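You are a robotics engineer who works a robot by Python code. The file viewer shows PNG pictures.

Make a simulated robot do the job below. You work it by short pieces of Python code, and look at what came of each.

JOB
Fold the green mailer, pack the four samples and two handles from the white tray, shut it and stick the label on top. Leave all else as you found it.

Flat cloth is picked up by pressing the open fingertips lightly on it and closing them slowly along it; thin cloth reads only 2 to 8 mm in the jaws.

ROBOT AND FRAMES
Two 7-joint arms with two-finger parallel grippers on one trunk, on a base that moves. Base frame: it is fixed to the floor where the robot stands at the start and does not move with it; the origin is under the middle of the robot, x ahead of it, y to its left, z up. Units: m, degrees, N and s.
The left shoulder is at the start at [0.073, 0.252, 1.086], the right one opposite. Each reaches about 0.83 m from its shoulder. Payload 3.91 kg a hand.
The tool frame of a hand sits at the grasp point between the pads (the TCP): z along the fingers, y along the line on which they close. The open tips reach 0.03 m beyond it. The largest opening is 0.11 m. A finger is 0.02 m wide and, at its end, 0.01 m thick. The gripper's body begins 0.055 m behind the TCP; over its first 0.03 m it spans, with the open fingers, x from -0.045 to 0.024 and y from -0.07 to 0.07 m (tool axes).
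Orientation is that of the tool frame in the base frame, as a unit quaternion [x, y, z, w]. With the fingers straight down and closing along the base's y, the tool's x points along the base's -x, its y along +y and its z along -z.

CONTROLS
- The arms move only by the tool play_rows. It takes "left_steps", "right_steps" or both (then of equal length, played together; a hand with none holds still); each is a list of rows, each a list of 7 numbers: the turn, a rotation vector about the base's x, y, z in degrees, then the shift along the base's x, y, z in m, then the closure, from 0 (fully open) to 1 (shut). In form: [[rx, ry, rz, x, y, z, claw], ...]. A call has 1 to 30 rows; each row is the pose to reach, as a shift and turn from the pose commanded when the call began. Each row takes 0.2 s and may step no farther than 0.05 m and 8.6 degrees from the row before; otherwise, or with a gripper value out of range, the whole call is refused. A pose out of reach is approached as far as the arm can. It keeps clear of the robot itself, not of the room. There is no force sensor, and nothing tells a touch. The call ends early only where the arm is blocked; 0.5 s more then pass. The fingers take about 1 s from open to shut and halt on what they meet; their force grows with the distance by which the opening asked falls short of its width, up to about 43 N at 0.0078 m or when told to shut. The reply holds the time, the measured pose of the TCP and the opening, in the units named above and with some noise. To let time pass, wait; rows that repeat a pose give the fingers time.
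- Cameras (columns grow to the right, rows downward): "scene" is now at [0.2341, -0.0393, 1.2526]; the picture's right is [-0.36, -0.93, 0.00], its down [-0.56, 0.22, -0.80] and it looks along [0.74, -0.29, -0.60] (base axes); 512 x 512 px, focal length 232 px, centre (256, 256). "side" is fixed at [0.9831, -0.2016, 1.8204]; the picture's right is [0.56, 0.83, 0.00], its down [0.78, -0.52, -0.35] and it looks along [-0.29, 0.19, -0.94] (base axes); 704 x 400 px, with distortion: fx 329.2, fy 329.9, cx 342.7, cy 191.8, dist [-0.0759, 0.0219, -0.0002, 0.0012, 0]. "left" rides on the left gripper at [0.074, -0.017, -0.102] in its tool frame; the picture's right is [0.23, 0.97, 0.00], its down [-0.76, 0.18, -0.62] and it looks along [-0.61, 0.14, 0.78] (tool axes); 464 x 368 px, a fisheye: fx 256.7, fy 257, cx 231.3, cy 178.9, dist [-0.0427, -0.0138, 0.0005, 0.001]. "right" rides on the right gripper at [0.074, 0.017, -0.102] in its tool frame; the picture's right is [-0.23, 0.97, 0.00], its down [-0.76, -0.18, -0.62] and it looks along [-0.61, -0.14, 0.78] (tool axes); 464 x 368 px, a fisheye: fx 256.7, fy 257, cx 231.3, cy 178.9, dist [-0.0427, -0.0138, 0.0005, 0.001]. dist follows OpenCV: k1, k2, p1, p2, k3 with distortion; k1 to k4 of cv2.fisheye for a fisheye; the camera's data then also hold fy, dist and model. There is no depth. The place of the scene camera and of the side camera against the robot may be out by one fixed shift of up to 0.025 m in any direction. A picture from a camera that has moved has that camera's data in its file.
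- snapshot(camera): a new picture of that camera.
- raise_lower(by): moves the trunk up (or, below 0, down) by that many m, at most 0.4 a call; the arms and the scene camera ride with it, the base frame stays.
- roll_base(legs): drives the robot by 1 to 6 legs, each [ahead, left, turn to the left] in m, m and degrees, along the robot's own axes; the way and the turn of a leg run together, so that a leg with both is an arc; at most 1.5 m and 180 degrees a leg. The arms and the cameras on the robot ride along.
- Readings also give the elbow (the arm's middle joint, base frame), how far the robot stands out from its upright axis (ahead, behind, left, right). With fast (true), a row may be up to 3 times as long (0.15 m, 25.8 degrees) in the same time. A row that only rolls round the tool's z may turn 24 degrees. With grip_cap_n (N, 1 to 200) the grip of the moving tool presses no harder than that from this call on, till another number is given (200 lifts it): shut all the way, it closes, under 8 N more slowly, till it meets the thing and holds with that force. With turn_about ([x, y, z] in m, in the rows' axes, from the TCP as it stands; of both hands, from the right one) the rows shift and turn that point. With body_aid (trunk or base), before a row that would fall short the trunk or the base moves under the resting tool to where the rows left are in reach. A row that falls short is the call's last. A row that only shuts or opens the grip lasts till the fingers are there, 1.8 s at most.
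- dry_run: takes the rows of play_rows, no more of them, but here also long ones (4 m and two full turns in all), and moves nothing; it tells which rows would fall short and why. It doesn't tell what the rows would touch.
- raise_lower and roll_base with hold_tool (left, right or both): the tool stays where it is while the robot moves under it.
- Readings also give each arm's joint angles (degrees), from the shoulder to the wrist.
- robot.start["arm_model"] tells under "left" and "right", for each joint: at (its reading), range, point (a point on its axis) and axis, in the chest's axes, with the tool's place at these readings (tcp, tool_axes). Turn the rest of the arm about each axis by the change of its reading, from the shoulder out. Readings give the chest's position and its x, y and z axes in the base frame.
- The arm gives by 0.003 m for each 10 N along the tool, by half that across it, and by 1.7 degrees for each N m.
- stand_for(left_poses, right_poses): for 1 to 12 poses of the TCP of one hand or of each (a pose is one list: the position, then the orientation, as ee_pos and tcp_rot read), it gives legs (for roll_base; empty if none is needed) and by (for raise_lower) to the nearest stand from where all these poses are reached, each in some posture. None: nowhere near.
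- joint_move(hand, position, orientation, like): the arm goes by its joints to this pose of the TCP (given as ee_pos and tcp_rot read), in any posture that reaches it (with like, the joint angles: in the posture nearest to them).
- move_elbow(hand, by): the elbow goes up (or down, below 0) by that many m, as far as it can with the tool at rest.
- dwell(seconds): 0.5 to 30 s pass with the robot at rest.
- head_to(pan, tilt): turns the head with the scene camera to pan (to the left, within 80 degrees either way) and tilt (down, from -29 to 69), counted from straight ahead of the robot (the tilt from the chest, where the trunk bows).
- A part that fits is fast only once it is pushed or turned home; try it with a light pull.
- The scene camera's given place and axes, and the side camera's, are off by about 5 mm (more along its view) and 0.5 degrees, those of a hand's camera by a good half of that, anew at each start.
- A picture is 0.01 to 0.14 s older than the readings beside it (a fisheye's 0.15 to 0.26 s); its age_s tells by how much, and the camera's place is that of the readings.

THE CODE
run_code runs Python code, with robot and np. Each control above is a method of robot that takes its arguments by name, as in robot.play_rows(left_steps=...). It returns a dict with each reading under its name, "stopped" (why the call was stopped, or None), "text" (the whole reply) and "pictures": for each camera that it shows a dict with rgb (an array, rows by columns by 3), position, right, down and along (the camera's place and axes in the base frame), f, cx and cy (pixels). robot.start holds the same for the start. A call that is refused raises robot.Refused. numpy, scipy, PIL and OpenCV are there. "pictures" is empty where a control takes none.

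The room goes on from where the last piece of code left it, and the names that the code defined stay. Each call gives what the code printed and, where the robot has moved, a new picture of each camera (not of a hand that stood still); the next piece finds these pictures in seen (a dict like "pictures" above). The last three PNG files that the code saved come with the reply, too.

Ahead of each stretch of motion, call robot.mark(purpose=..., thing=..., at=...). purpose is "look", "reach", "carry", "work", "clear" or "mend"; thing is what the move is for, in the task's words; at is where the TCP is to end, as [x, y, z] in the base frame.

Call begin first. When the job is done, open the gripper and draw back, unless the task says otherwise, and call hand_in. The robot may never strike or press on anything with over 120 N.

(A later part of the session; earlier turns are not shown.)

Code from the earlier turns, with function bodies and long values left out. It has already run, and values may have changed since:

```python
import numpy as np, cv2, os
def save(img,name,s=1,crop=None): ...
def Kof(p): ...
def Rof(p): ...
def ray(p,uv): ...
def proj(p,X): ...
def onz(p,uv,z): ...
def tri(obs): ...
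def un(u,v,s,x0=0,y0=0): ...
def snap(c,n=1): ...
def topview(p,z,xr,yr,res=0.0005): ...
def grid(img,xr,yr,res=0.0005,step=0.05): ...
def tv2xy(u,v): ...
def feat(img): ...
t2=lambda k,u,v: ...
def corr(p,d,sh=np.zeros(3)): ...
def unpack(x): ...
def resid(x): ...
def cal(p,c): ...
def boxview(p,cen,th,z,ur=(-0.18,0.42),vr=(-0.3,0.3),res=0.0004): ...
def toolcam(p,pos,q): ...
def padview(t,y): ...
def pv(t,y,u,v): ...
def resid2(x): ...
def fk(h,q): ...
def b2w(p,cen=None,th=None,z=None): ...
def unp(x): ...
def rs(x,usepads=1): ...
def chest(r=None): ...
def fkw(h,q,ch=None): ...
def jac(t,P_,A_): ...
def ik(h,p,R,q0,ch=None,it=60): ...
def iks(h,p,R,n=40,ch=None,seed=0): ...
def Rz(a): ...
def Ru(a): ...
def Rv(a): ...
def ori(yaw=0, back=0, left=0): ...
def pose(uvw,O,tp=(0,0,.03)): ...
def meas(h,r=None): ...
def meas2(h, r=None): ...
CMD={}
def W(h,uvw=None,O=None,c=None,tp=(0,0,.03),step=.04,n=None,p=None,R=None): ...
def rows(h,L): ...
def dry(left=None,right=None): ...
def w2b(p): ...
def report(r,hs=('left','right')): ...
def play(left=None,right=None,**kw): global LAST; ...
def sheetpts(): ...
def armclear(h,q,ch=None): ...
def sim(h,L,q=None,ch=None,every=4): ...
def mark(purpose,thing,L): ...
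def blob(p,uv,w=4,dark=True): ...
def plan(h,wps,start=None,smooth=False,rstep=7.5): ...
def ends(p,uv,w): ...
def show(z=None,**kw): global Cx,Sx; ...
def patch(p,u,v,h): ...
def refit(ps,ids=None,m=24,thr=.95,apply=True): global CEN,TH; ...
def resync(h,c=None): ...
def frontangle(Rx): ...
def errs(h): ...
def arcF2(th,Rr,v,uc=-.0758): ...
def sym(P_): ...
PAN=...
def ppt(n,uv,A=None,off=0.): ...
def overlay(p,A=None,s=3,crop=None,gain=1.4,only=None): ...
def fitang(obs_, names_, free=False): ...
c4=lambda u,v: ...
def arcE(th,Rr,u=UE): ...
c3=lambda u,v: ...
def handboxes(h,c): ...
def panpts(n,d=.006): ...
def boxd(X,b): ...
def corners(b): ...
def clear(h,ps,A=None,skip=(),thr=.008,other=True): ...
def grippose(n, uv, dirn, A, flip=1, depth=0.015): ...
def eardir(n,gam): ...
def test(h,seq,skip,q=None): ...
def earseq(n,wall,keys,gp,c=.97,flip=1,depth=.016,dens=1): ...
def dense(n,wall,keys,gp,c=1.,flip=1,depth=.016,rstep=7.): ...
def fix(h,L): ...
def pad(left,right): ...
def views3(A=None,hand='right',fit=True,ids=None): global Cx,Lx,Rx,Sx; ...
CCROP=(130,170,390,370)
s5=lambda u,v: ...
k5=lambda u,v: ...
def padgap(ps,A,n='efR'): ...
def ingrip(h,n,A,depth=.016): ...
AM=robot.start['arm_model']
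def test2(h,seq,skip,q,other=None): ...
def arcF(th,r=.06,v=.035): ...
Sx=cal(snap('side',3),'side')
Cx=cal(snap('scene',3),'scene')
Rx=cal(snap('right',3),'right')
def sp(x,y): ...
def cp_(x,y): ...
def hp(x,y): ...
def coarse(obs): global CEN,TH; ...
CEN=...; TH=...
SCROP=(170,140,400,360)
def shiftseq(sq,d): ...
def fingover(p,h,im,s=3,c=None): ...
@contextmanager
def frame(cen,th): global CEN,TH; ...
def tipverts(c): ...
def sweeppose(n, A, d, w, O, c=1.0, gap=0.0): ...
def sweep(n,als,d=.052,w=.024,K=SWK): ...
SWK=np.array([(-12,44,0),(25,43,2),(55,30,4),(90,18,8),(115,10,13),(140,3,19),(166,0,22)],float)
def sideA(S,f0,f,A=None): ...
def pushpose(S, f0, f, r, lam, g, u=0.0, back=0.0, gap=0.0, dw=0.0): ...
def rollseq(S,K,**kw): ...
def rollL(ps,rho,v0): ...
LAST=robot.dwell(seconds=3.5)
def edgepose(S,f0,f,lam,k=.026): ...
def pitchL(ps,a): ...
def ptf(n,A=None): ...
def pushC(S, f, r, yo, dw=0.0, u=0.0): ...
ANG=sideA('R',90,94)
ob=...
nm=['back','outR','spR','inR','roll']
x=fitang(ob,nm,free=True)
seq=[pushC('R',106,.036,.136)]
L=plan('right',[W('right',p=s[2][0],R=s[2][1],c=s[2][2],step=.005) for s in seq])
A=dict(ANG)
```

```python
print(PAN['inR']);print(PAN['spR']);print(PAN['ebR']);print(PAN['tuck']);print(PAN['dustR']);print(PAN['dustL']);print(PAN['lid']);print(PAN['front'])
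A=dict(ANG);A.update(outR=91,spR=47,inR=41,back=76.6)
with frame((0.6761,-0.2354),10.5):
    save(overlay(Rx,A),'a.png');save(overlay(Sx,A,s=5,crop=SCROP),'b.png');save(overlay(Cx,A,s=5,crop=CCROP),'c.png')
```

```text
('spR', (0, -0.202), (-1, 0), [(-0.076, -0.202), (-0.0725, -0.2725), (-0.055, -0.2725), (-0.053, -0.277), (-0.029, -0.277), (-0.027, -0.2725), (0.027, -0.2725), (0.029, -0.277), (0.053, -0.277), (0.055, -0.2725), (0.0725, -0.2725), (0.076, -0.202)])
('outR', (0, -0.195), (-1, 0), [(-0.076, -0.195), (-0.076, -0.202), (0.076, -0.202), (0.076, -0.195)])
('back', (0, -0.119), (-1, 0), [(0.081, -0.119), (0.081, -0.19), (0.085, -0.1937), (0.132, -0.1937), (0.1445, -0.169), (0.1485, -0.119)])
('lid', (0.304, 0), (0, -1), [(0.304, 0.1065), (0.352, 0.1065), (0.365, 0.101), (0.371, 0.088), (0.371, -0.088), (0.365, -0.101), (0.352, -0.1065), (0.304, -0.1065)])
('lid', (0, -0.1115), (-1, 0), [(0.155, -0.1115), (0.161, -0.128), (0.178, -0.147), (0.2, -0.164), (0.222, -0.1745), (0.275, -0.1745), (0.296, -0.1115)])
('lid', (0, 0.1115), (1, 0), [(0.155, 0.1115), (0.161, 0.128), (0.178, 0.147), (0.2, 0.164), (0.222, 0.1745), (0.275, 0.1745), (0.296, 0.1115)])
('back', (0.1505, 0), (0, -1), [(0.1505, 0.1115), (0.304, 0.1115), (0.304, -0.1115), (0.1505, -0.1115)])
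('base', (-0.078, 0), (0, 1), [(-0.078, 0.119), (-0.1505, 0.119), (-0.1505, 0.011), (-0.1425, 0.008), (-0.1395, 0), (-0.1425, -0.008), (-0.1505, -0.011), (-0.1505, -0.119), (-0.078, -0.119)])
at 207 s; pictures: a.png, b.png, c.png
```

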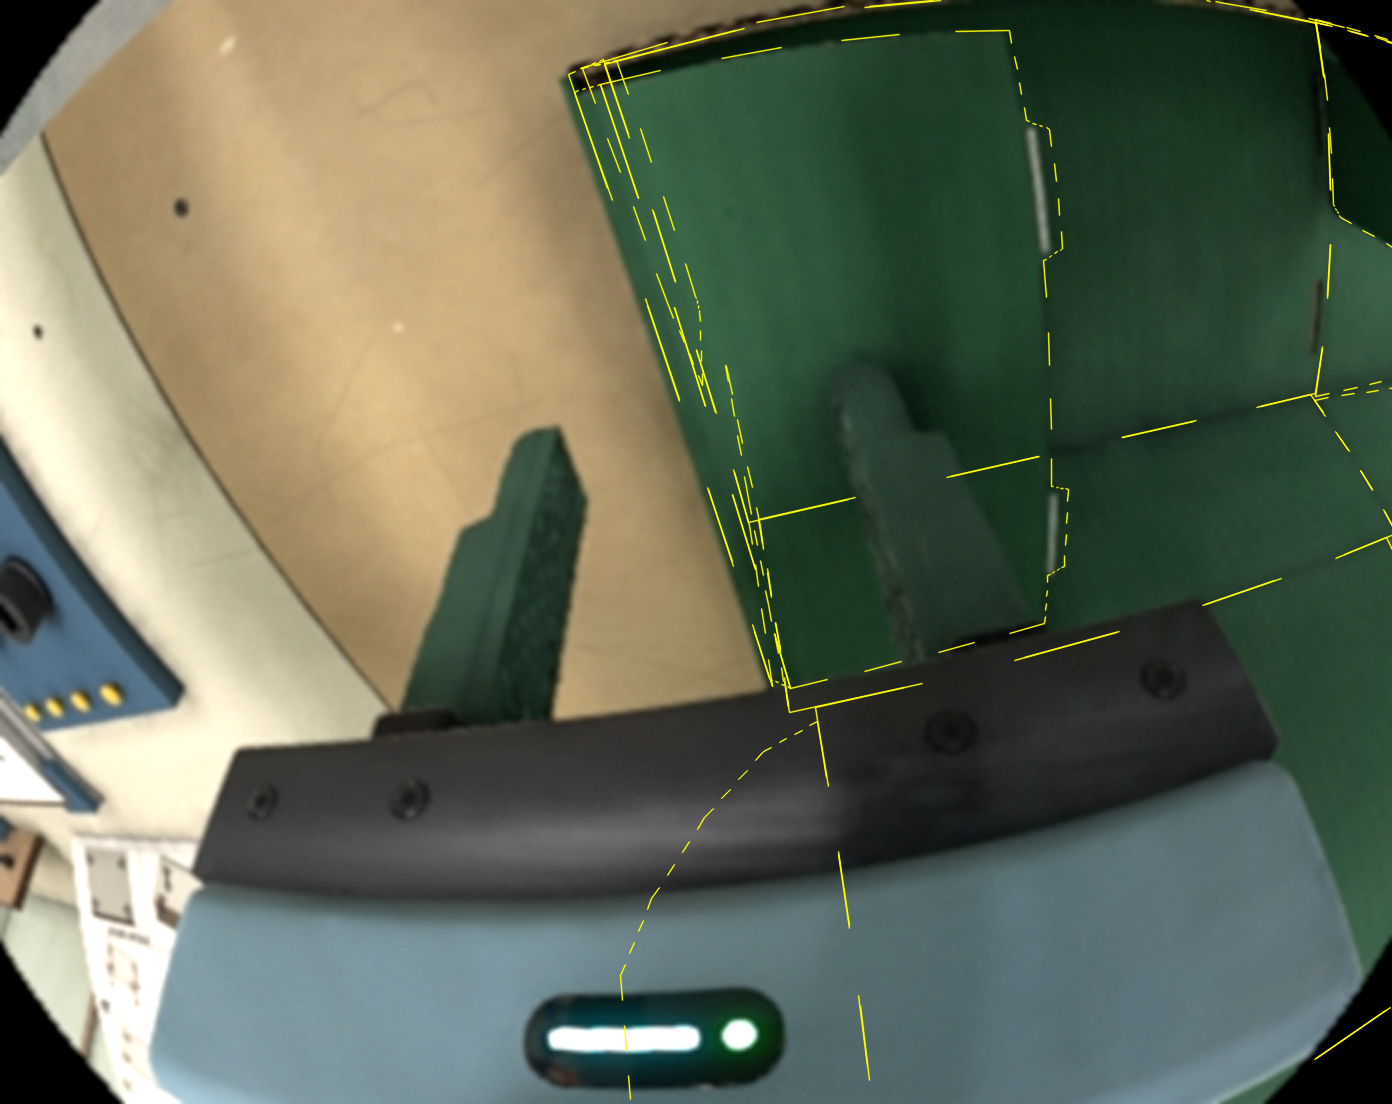

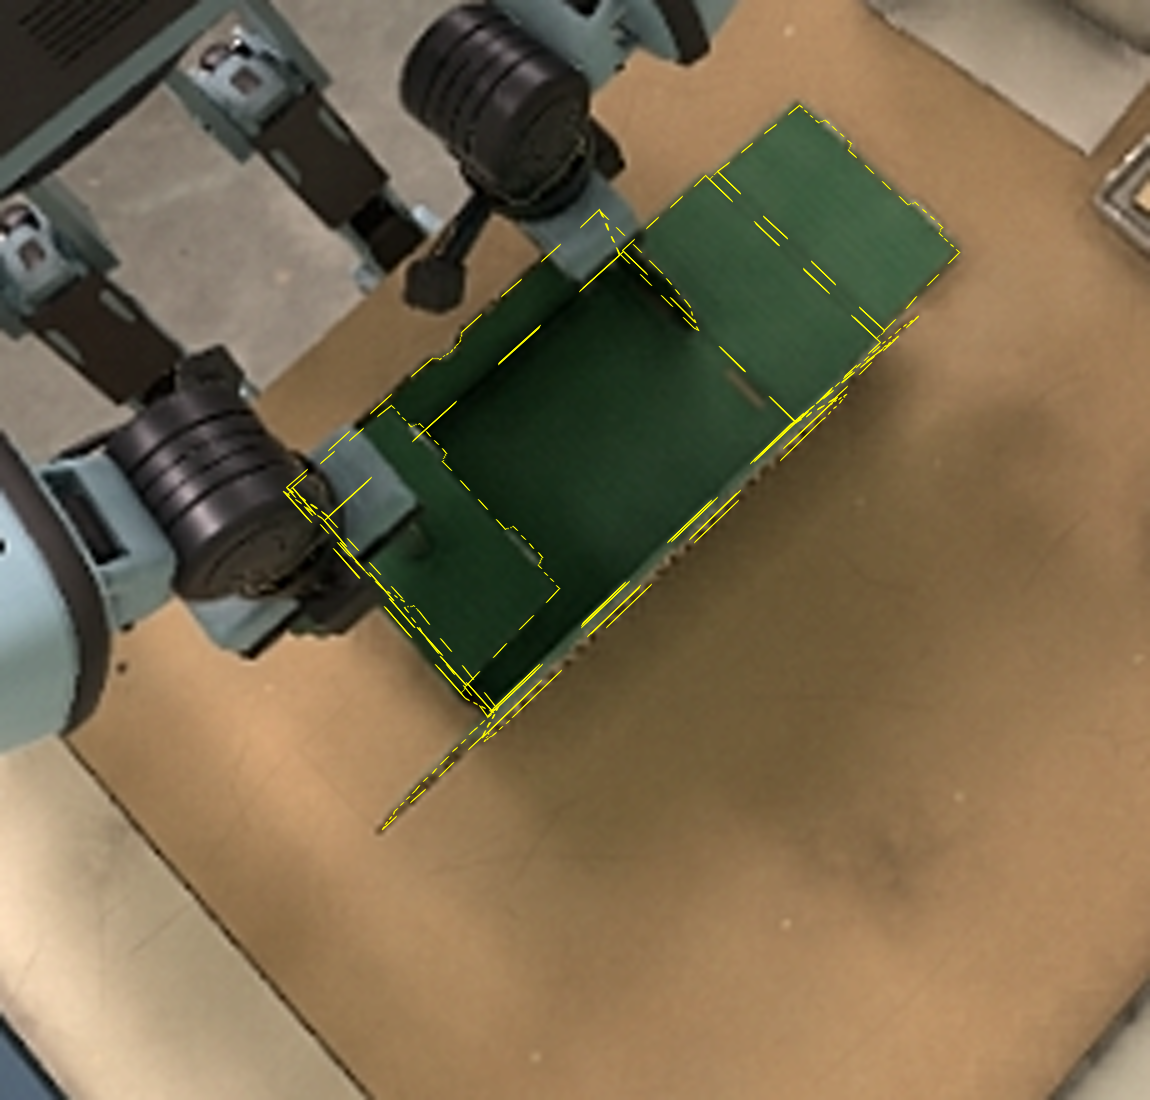

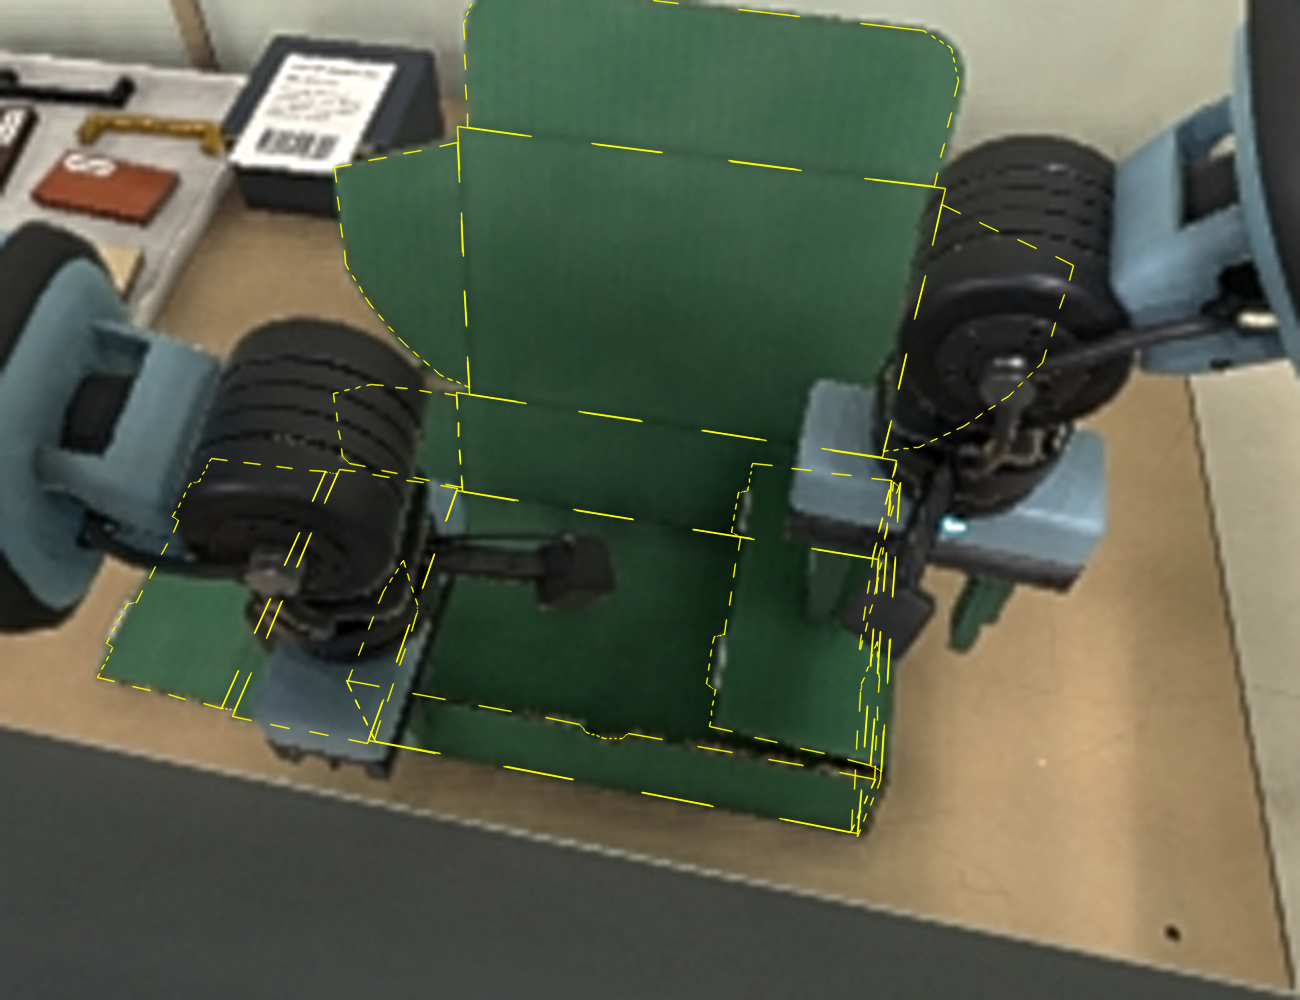

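```python
def zoom(p,crop,s,g=2.2,gam=.8):
    x0,y0,x1,y1=crop;im=p['rgb'][y0:y1,x0:x1].astype(float)/255
    im=np.clip((im*g)**gam,0,1);return cv2.resize((im*255).astype(np.uint8),None,fx=s,fy=s,interpolation=cv2.INTER_CUBIC)
Rx=cal(snap('right',8),'right');Sx=cal(snap('side',8),'side');Cx=cal(snap('scene',8),'scene')
save(zoom(Rx,(170,0,270,80),12),'a.png');save(zoom(Sx,(235,230,305,310),14,g=4),'b.png');save(zoom(Cx,(265,245,325,345),12,g=3.5),'c.png')
```

```text
at 207 s; pictures: a.png, b.png, c.png
```

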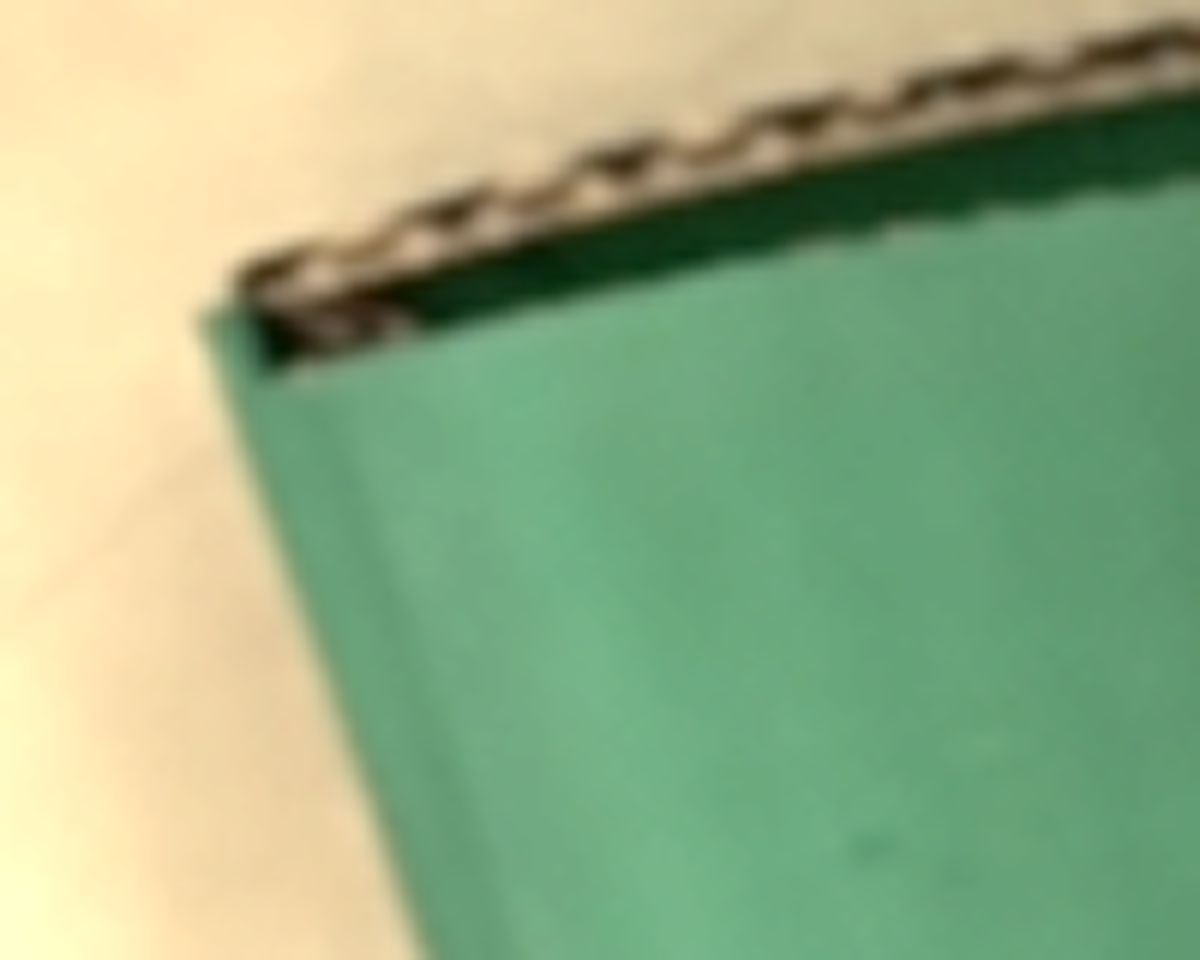

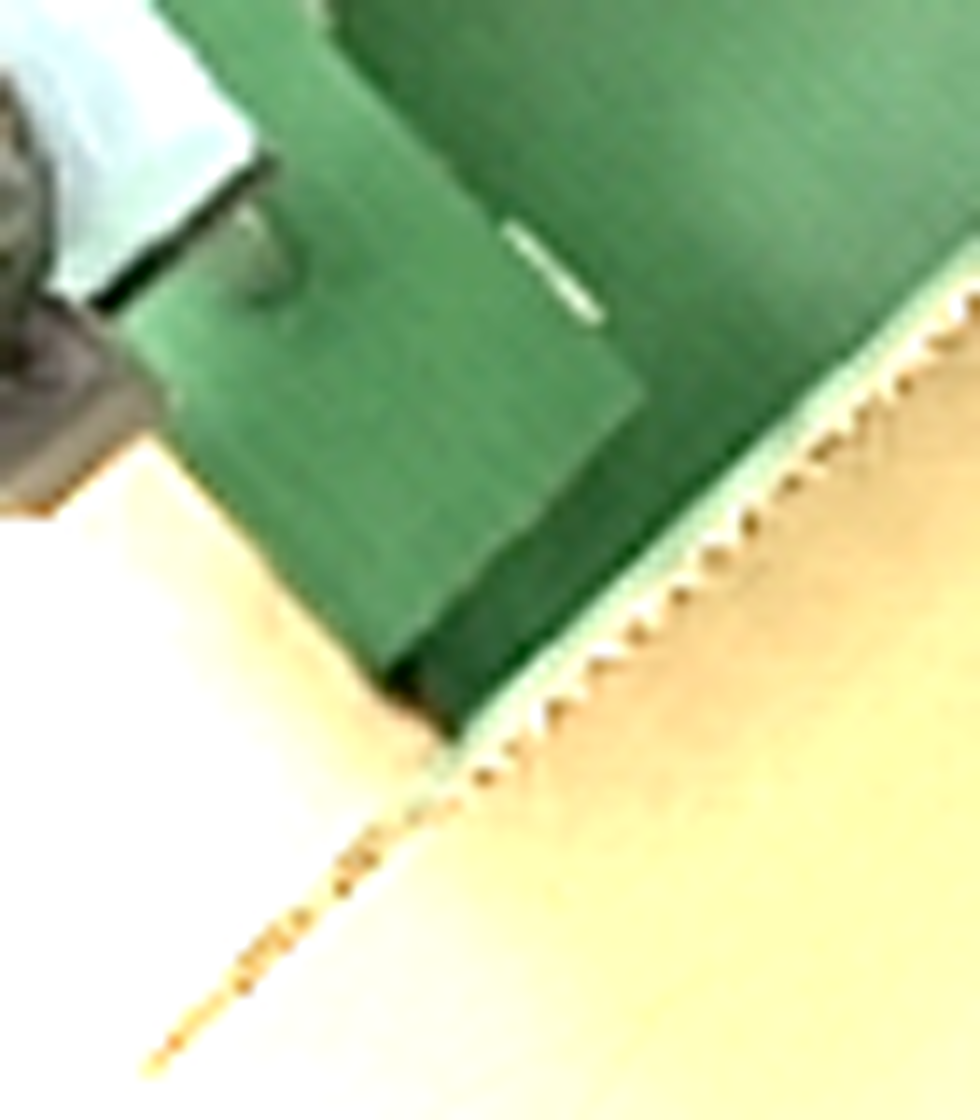

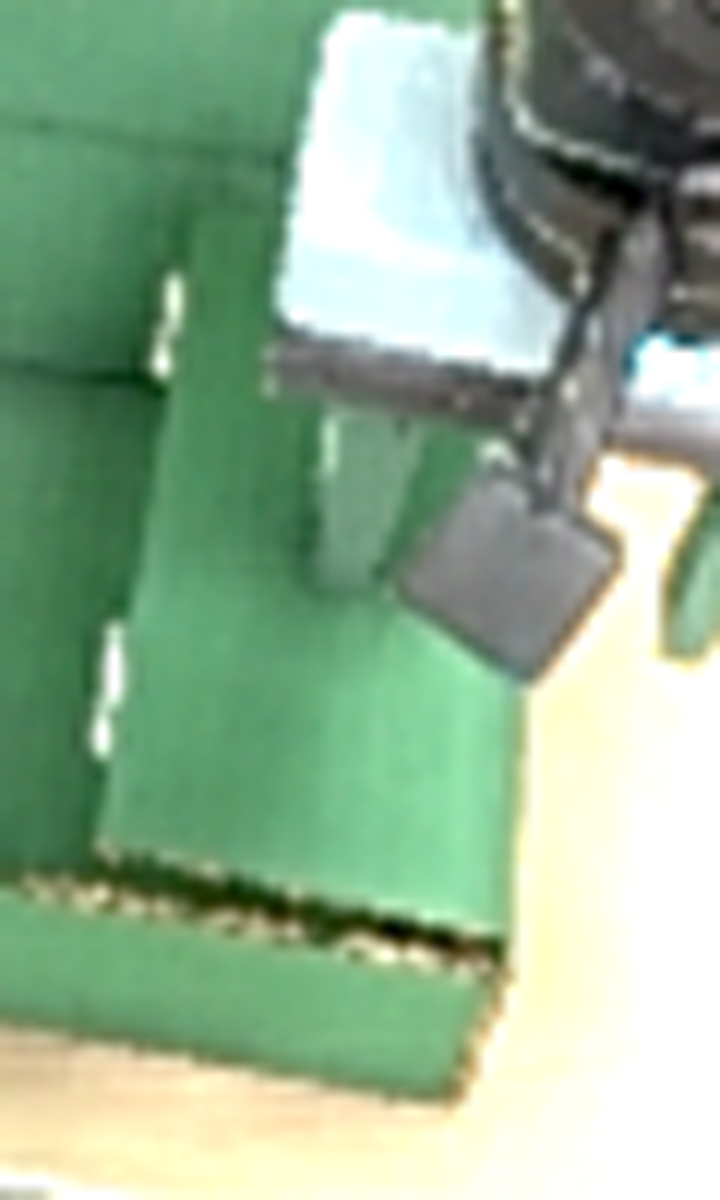

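```python
A=dict(ANG);A.update(outR=91,spR=47,inR=41,back=77)
with frame((0.6761,-0.2360),10.5):
    ims=[]
    for e in (94,113):
        A['ebR']=e
        ims.append(overlay(Sx,A,s=22,crop=(250,265,280,295),gain=2.6,only=('ebR','inR','back')))
    ims.append(zoom(Sx,(250,265,280,295),22,g=2.6,gam=1))
    save(np.hstack(ims),'a.png')
print(SWK)
```

```text
[[-12.  44.   0.]
 [ 25.  43.   2.]
 [ 55.  30.   4.]
 [ 90.  18.   8.]
 [115.  10.  13.]
 [140.   3.  19.]
 [166.   0.  22.]]
at 207 s; pictures: a.png
```

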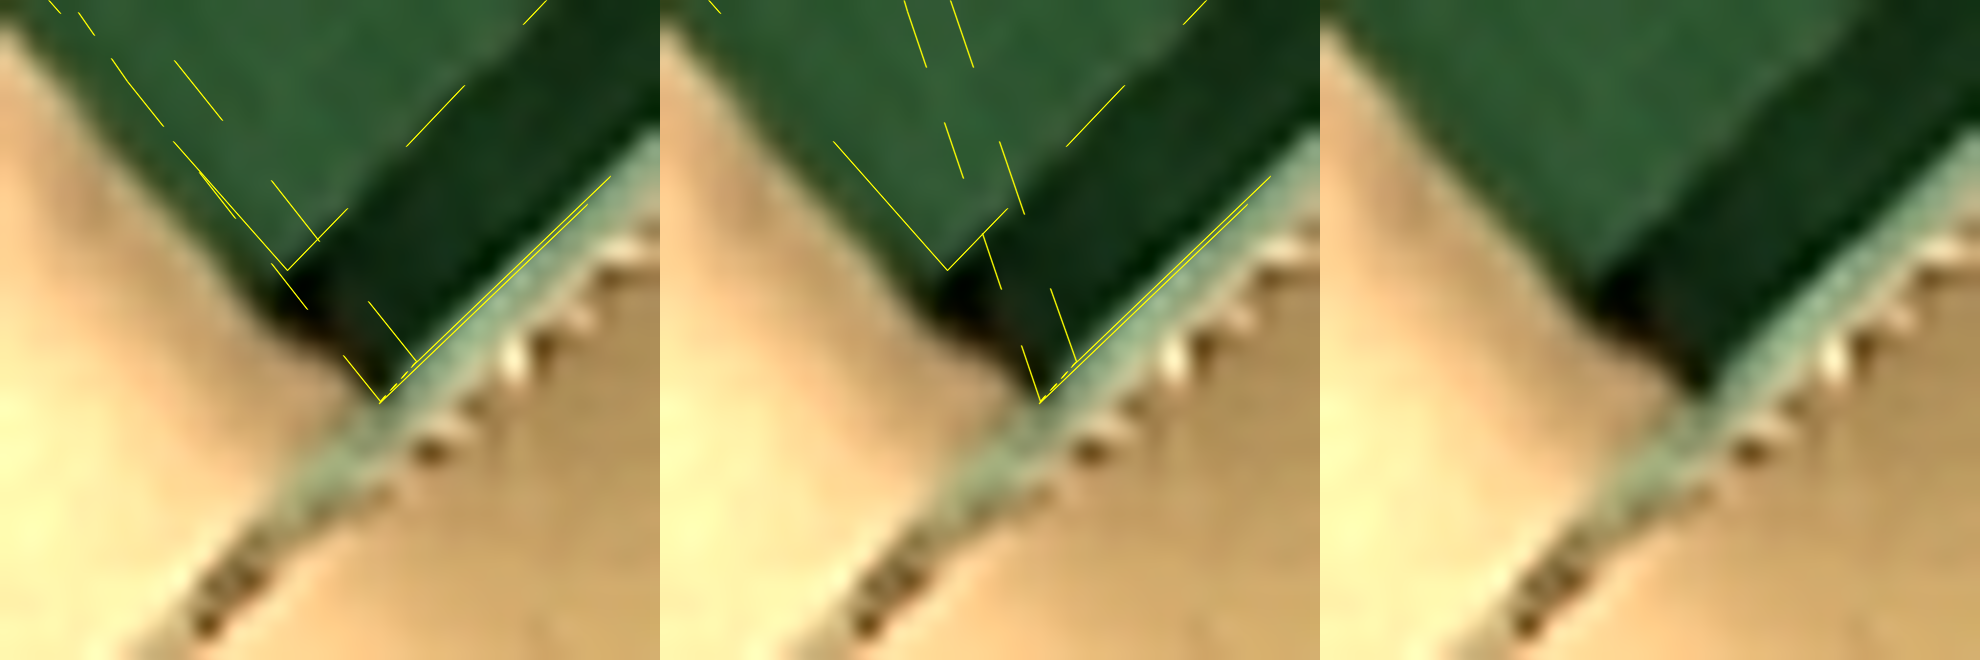

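```python
Sx=cal(snap('side',16),'side')
x0,y0,x1,y1=250,265,280,295
im=Sx['rgb'][y0:y1,x0:x1].astype(float)
r=np.clip((im[...,0]/(im[...,1]+1e-3)-.45)/.6,0,1)
r=cv2.resize((r*255).astype(np.uint8),None,fx=22,fy=22,interpolation=cv2.INTER_CUBIC)
r2=cv2.resize(np.clip(im[...,0]*8,0,255).astype(np.uint8),None,fx=22,fy=22,interpolation=cv2.INTER_CUBIC)
save(np.hstack([np.dstack([r]*3),np.dstack([r2]*3),zoom(Sx,(x0,y0,x1,y1),22,g=7,gam=1)]),'a.png')
print(Sx['rgb'][275:285,261:271,0]);print(Sx['rgb'][275:285,261:271,1])
Lx=cal(snap('left',4),'left');save(zoom(Lx,(0,0,464,368),3,g=1.6,gam=.8),'b.png')
```

```text
[[17 18 22 14  5  6  6  7  7  8]
 [16 20 14  6  4  4  6  6  7  9]
 [15 13  1  0  6  7  6  6  7  7]
 [22  6  0  3  9  9  6  5  5  4]
 [49 19  9  4 12  9  9  5  6 23]
 [65 50 31 19 14 12  8  7 22 50]
 [69 69 61 50 31 14  7 22 47 57]
 [74 74 75 70 59 27 12 42 54 71]
 [78 77 75 71 60 50 39 53 66 71]
 [82 79 71 66 55 57 50 64 77 86]]
[[30 31 34 25 14 15 16 17 18 19]
 [26 31 24 14 11 13 15 16 18 20]
 [21 21  7  4 12 15 15 16 17 18]
 [23  9  2  6 14 16 15 14 15 15]
 [44 17  8  4 14 15 17 15 17 35]
 [55 43 25 14 12 14 15 17 33 61]
 [57 58 50 41 25 13 13 32 56 64]
 [60 60 61 58 51 24 16 50 61 72]
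 [62 62 61 59 52 49 44 58 66 66]
 [66 63 58 57 52 59 54 64 71 75]]
at 207 s; pictures: a.png, b.png
```

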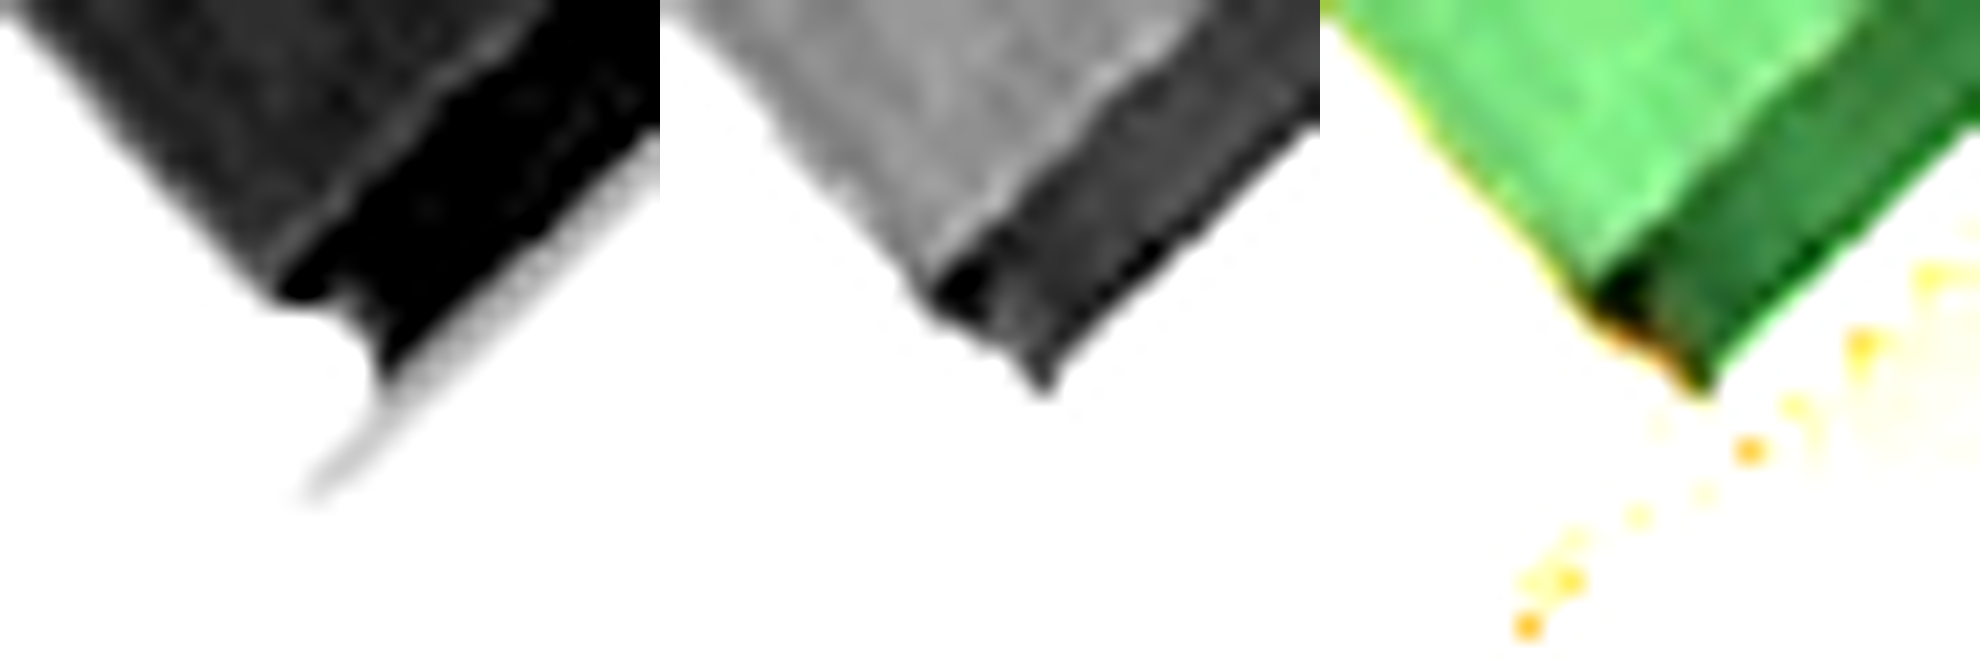

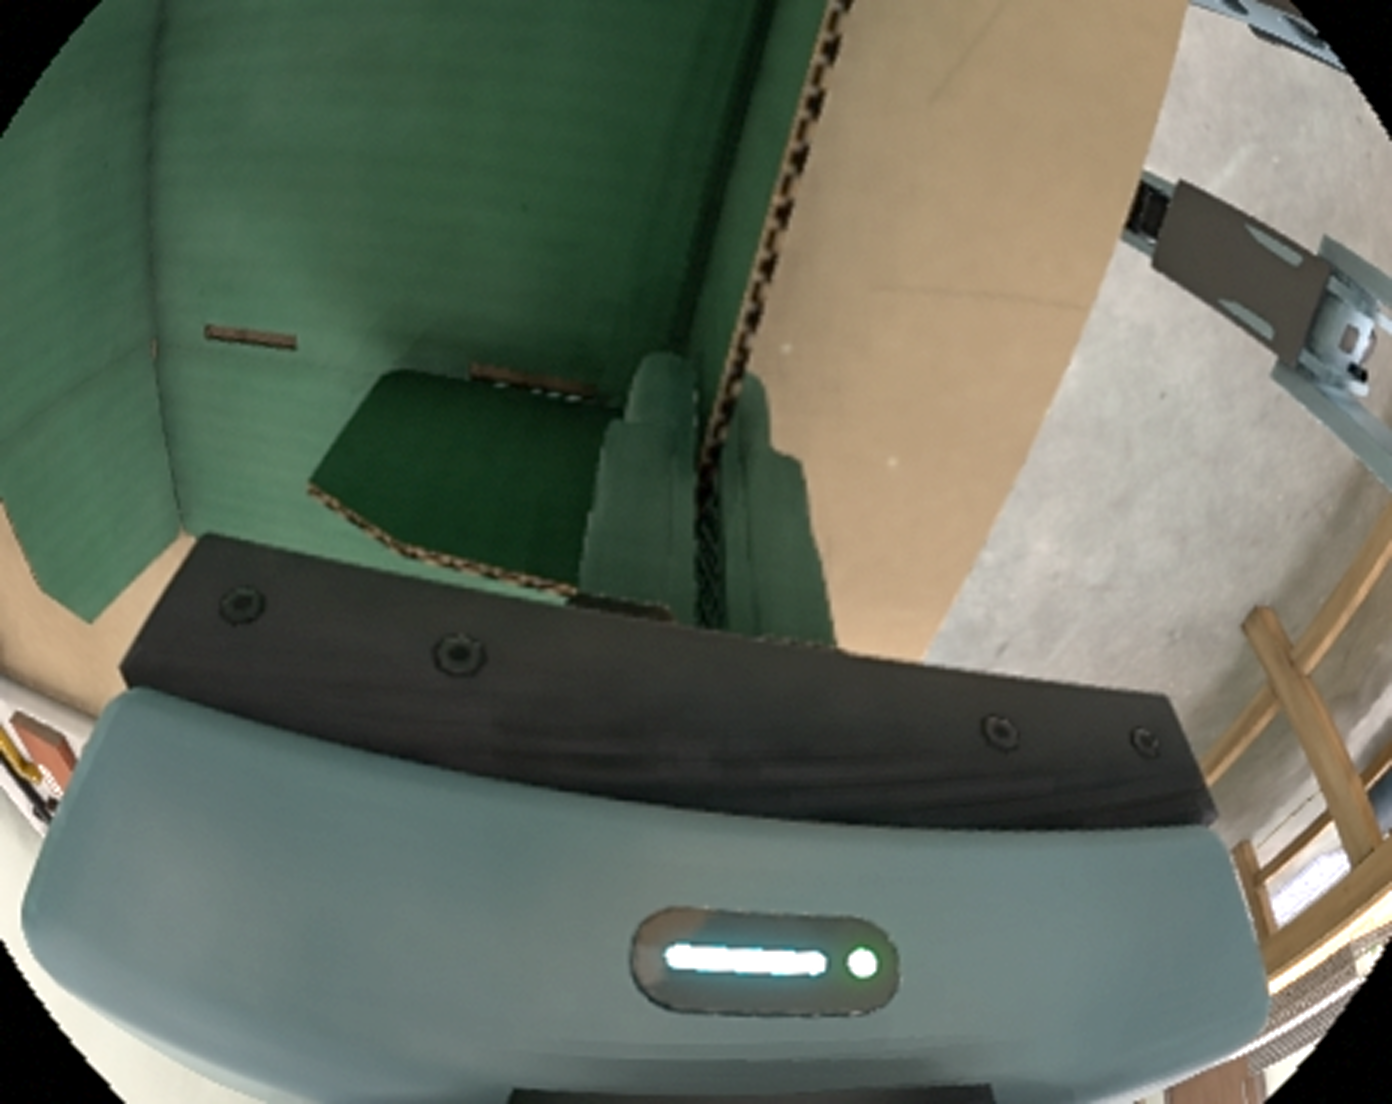

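```python
CEN0,TH0=CEN.copy(),TH
CEN=np.array([0.6761,-0.2360]);TH=np.radians(10.5)
ANG.update(outR=90.5,spR=47,inR=41,back=77,ebR=110)
print(ppt('tuck',[(0.371,0.06)]))
A2=dict(ANG);A2.update(back=86,lid=10,tuck=3,ebR=94);print(ppt('tuck',[(0.371,0.06)],A2))
q0=np.array(LAST['left_joint angles'])
print([j['range'] for j in AM['left']['joints']] if isinstance(AM['left'],dict) and 'joints' in AM['left'] else AM['left'])
for yaw,b,l in [(90,0,0),(90,20,0),(90,35,0),(0,20,0),(0,15,20),(0,10,35),(0,0,45),(90,15,25)]:
    O=ori(yaw,back=b,left=l)
    L=plan('left',[W('left',(-0.08,0.10,0.10),ori(90)),W('left',(0.03,0.08,0.30),O),W('left',(0.16,0.07,0.31),O),W('left',(0.16,0.07,0.265),O),W('left',(0.07,0.07,0.268),O)])
    print(yaw,b,l);q=sim('left',L,every=0);print(q.round(0),fkw('left',q)[2][3].round(2))
```

```text
[[0.1477 0.06   0.2861]]
[[0.0565 0.06   0.2927]]
{'at': [131.21, 27.11, -86.25, 99.17, -79.36, 96.84, -106.97], 'range': [[-66.0, 170.0], [-23.0, 147.0], [-147.0, 147.0], [2.0, 144.0], [-164.0, 164.0], [-115.0, 115.0], [-172.0, 172.0]], 'point': [[0.02, 0.182, 0.0], [0.02, 0.252, 0.0], [0.0869, 0.2975, 0.0586], [0.2518, 0.377, 0.2056], [0.2916, 0.2929, 0.2493], [0.331, 0.0946, 0.3017], [0.3591, 0.0946, 0.2545]], 'axis': [[0.0, -1.0, 0.0], [-0.6589, 0.0, 0.7523], [-0.6696, -0.4558, -0.5865], [0.6799, -0.0582, -0.731], [-0.1884, 0.9495, -0.2509], [0.822, 0.2923, 0.4888], [-0.5111, 0.0002, 0.8595]], 'slides': [False, False, False, False, False, False, False], 'tcp': [0.4281, 0.0946, 0.1384], 'tool_axes': [[-0.8595, -0.0005, -0.5111], [-0.0003, 1.0, -0.0004], [0.5111, -0.0002, -0.8595]]}
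90 0 0
left max err 0.0001 min sheet clearance 0.113
[ 99.  31. -74.  97. -89. 105. -24.] [0.54 0.07 1.25]
90 20 0
left max err 0.0000 min sheet clearance 0.113
[  98.   37.  -75.  115. -106.   98.  -15.] [0.52 0.1  1.24]
90 35 0
left max err 0.0000 min sheet clearance 0.113
[  97.   40.  -78.  126. -122.   96.   -8.] [0.51 0.11 1.24]
0 20 0
left max err 0.0000 min sheet clearance 0.113
[ 103.   38.  -80.  115. -104.   95. -104.] [0.52 0.1  1.26]
0 15 20
left max err 0.0000 min sheet clearance 0.113
[  96.   47.  -73.  114.  -94.   80. -110.] [0.47 0.14 1.23]
0 10 35
left max err 0.0000 min sheet clearance 0.103
[  89.   53.  -69.  111.  -82.   69. -120.] [0.45 0.16 1.21]
0 0 45
left max err 0.0001 min sheet clearance 0.081
[  84.   52.  -64.  102.  -67.   71. -134.] [0.45 0.15 1.19]
90 15 25
left max err 0.0000 min sheet clearance 0.113
[ 90.  49. -67. 115. -94.  78. -22.] [0.46 0.15 1.21]
at 207 s; pictures: none, as the robot has not moved
```

```python
OL=ori(0,back=10,left=20)
pL,RL,_=CMD['left']
Lo=[[pL,RL,.75]]
La=plan('left',[W('left',p=pL+[0,0,.055],R=RL,c=.75),W('left',(0.0,0.09,0.25),ori(30,back=7,left=12),c=1.),W('left',(0.10,0.06,0.32),OL),W('left',(0.178,0.05,0.312),OL),W('left',(0.178,0.05,0.268),OL,step=.025)],start=Lo[0],smooth=1)
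for i,ps in enumerate(La): print(i,w2b(ps[0]+ps[1]@[0,0,.03]).round(3),clear('left',ps))
q=sim('left',La,every=6)
Lp=plan('left',[W('left',(0.125,0.05,0.272),OL,step=.02),W('left',(0.085,0.05,0.272),OL,step=.012)],start=La[-1])
print(len(Lp),clear('left',Lp[-1],A2,skip=('tuck',)),clear('right',CMD['right'],A2,skip=('inR',),thr=.02))
print(dry(La+Lp,None))
```

```text
0 [-0.079  0.09   0.064] {}
1 [-0.077  0.091  0.09 ] {}
2 [-0.069  0.09   0.112] {}
3 [-0.059  0.091  0.131] {}
4 [-0.049  0.091  0.151] {}
5 [-0.039  0.091  0.171] {}
6 [-0.029  0.09   0.191] {}
7 [-0.019  0.09   0.21 ] {}
8 [-0.009  0.09   0.23 ] {}
9 [0.003 0.089 0.249] {}
10 [0.02  0.084 0.264] {}
11 [0.04  0.078 0.278] {}
12 [0.06  0.072 0.292] {}
13 [0.08  0.066 0.306] {}
14 [0.105 0.06  0.316] {}
15 [0.139 0.055 0.316] {}
16 [0.168 0.051 0.308] {}
17 [0.178 0.05  0.29 ] {}
18 [0.178 0.05  0.268] {}
  left 5 [  89.   48.  -80.  130. -101.   89.  -39.] err 0.0000 elbow [0.47 0.14 1.2 ] sheet 0.14
  left 11 [ 98.  46. -72. 114. -88.  89. -92.] err 0.0000 elbow [0.48 0.13 1.24] sheet 0.15
  left 17 [  99.   31.  -72.   80.  -90.   85. -129.] err 0.0000 elbow [0.54 0.07 1.25] sheet 0.13
  left 18 [  97.   31.  -72.   81.  -91.   83. -129.] err 0.0000 elbow [0.54 0.07 1.24] sheet 0.12
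left max err 0.0000 min sheet clearance 0.111
7 {} {'drum/tuck': 11}
dry 26 rows: every row is in reach
{'stopped': None, 'text': 'every row is in reach', 'every row is in reach': '', 'pictures': {}}
at 207 s; pictures: scene, side
```

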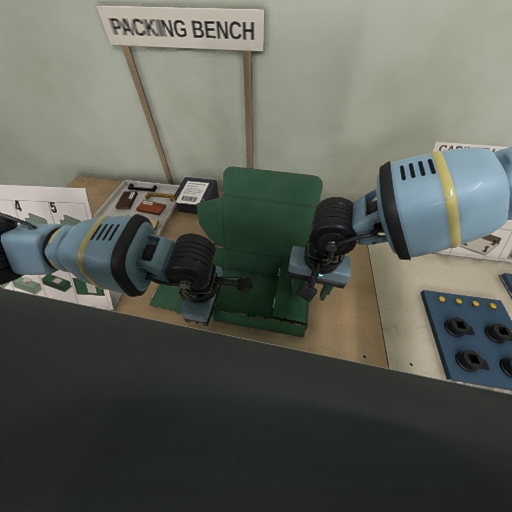

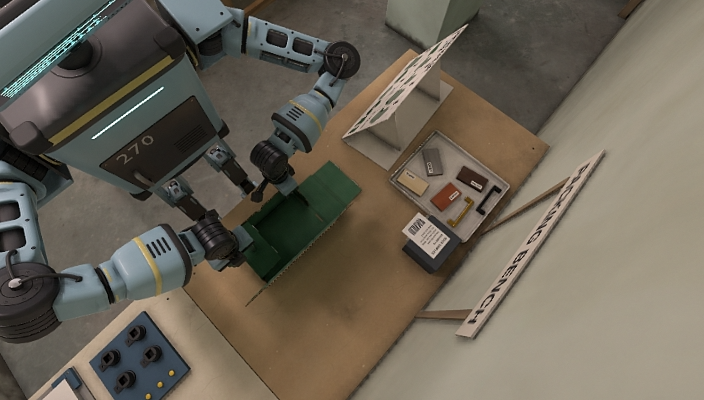

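```python
mark('reach','top edge of the mailer lid',La)
play(left=Lo+La)
mark('work','lid and back wall of the mailer',Lp)
play(left=Lp)
errs('left');errs('right')
A=dict(ANG);A.update(back=84,lid=7,tuck=2,ebR=96,front=84,spR=55,inR=48)
views3(A,'right',fit=False)
```

```text
t 211.8 stopped None {"left joints allow a turn about the tool's z of": [40.0, -300.0]}
left tip(box) [0.1778 0.051  0.2658] err mm [-0.3  1.  -2.2] deg [ 0.  -0.   0.4] grip 0.0 q [  96   32  -72   82  -91   83 -129] elbow [0.54 0.07 1.23]
right tip(box) [-0.0055 -0.1196  0.0793] err mm [ 1.5 -1.   9.8] deg [ 0.5 -0.4 -0.1] grip 0.0531 q [ 114   12 -126  104  -84   55  -92] elbow [ 0.69 -0.61  1.31]
t 214.2 stopped None {"left joints allow a turn about the tool's z of": [50.0, -280.0]}
left tip(box) [0.084  0.0492 0.2706] err mm [-1.1 -0.9 -1.4] deg [ 0.  -0.   0.4] grip 0.0 q [  95   42  -70  107  -91   84 -113] elbow [0.5  0.12 1.23]
right tip(box) [-0.0075 -0.1183  0.073 ] err mm [-0.3  0.6  3.5] deg [ 0.1 -0.2 -0. ] grip 0.0539 q [ 114   12 -126  104  -84   55  -92] elbow [ 0.69 -0.61  1.3 ]
left err mm [[-1.1, -0.9, -1.4], [-2.3, -0.8, -0.3], [-1.1, 0.5, -1.5]] [-1.5 -0.4 -1.1] deg [[0.0, -0.0, 0.4], [0.1, -0.1, 0.4], [-0.0, -0.1, 0.4]]
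right err mm [[-0.3, 0.6, 3.5], [1.3, 1.7, 3.5], [0.1, 1.8, 2.3]] [0.3 1.4 3.1] deg [[0.1, -0.2, -0.0], [-0.0, -0.5, -0.1], [0.1, -0.3, 0.0]]
at 214 s; pictures: scene, right, left, side, a.png, b.png, c.png
```

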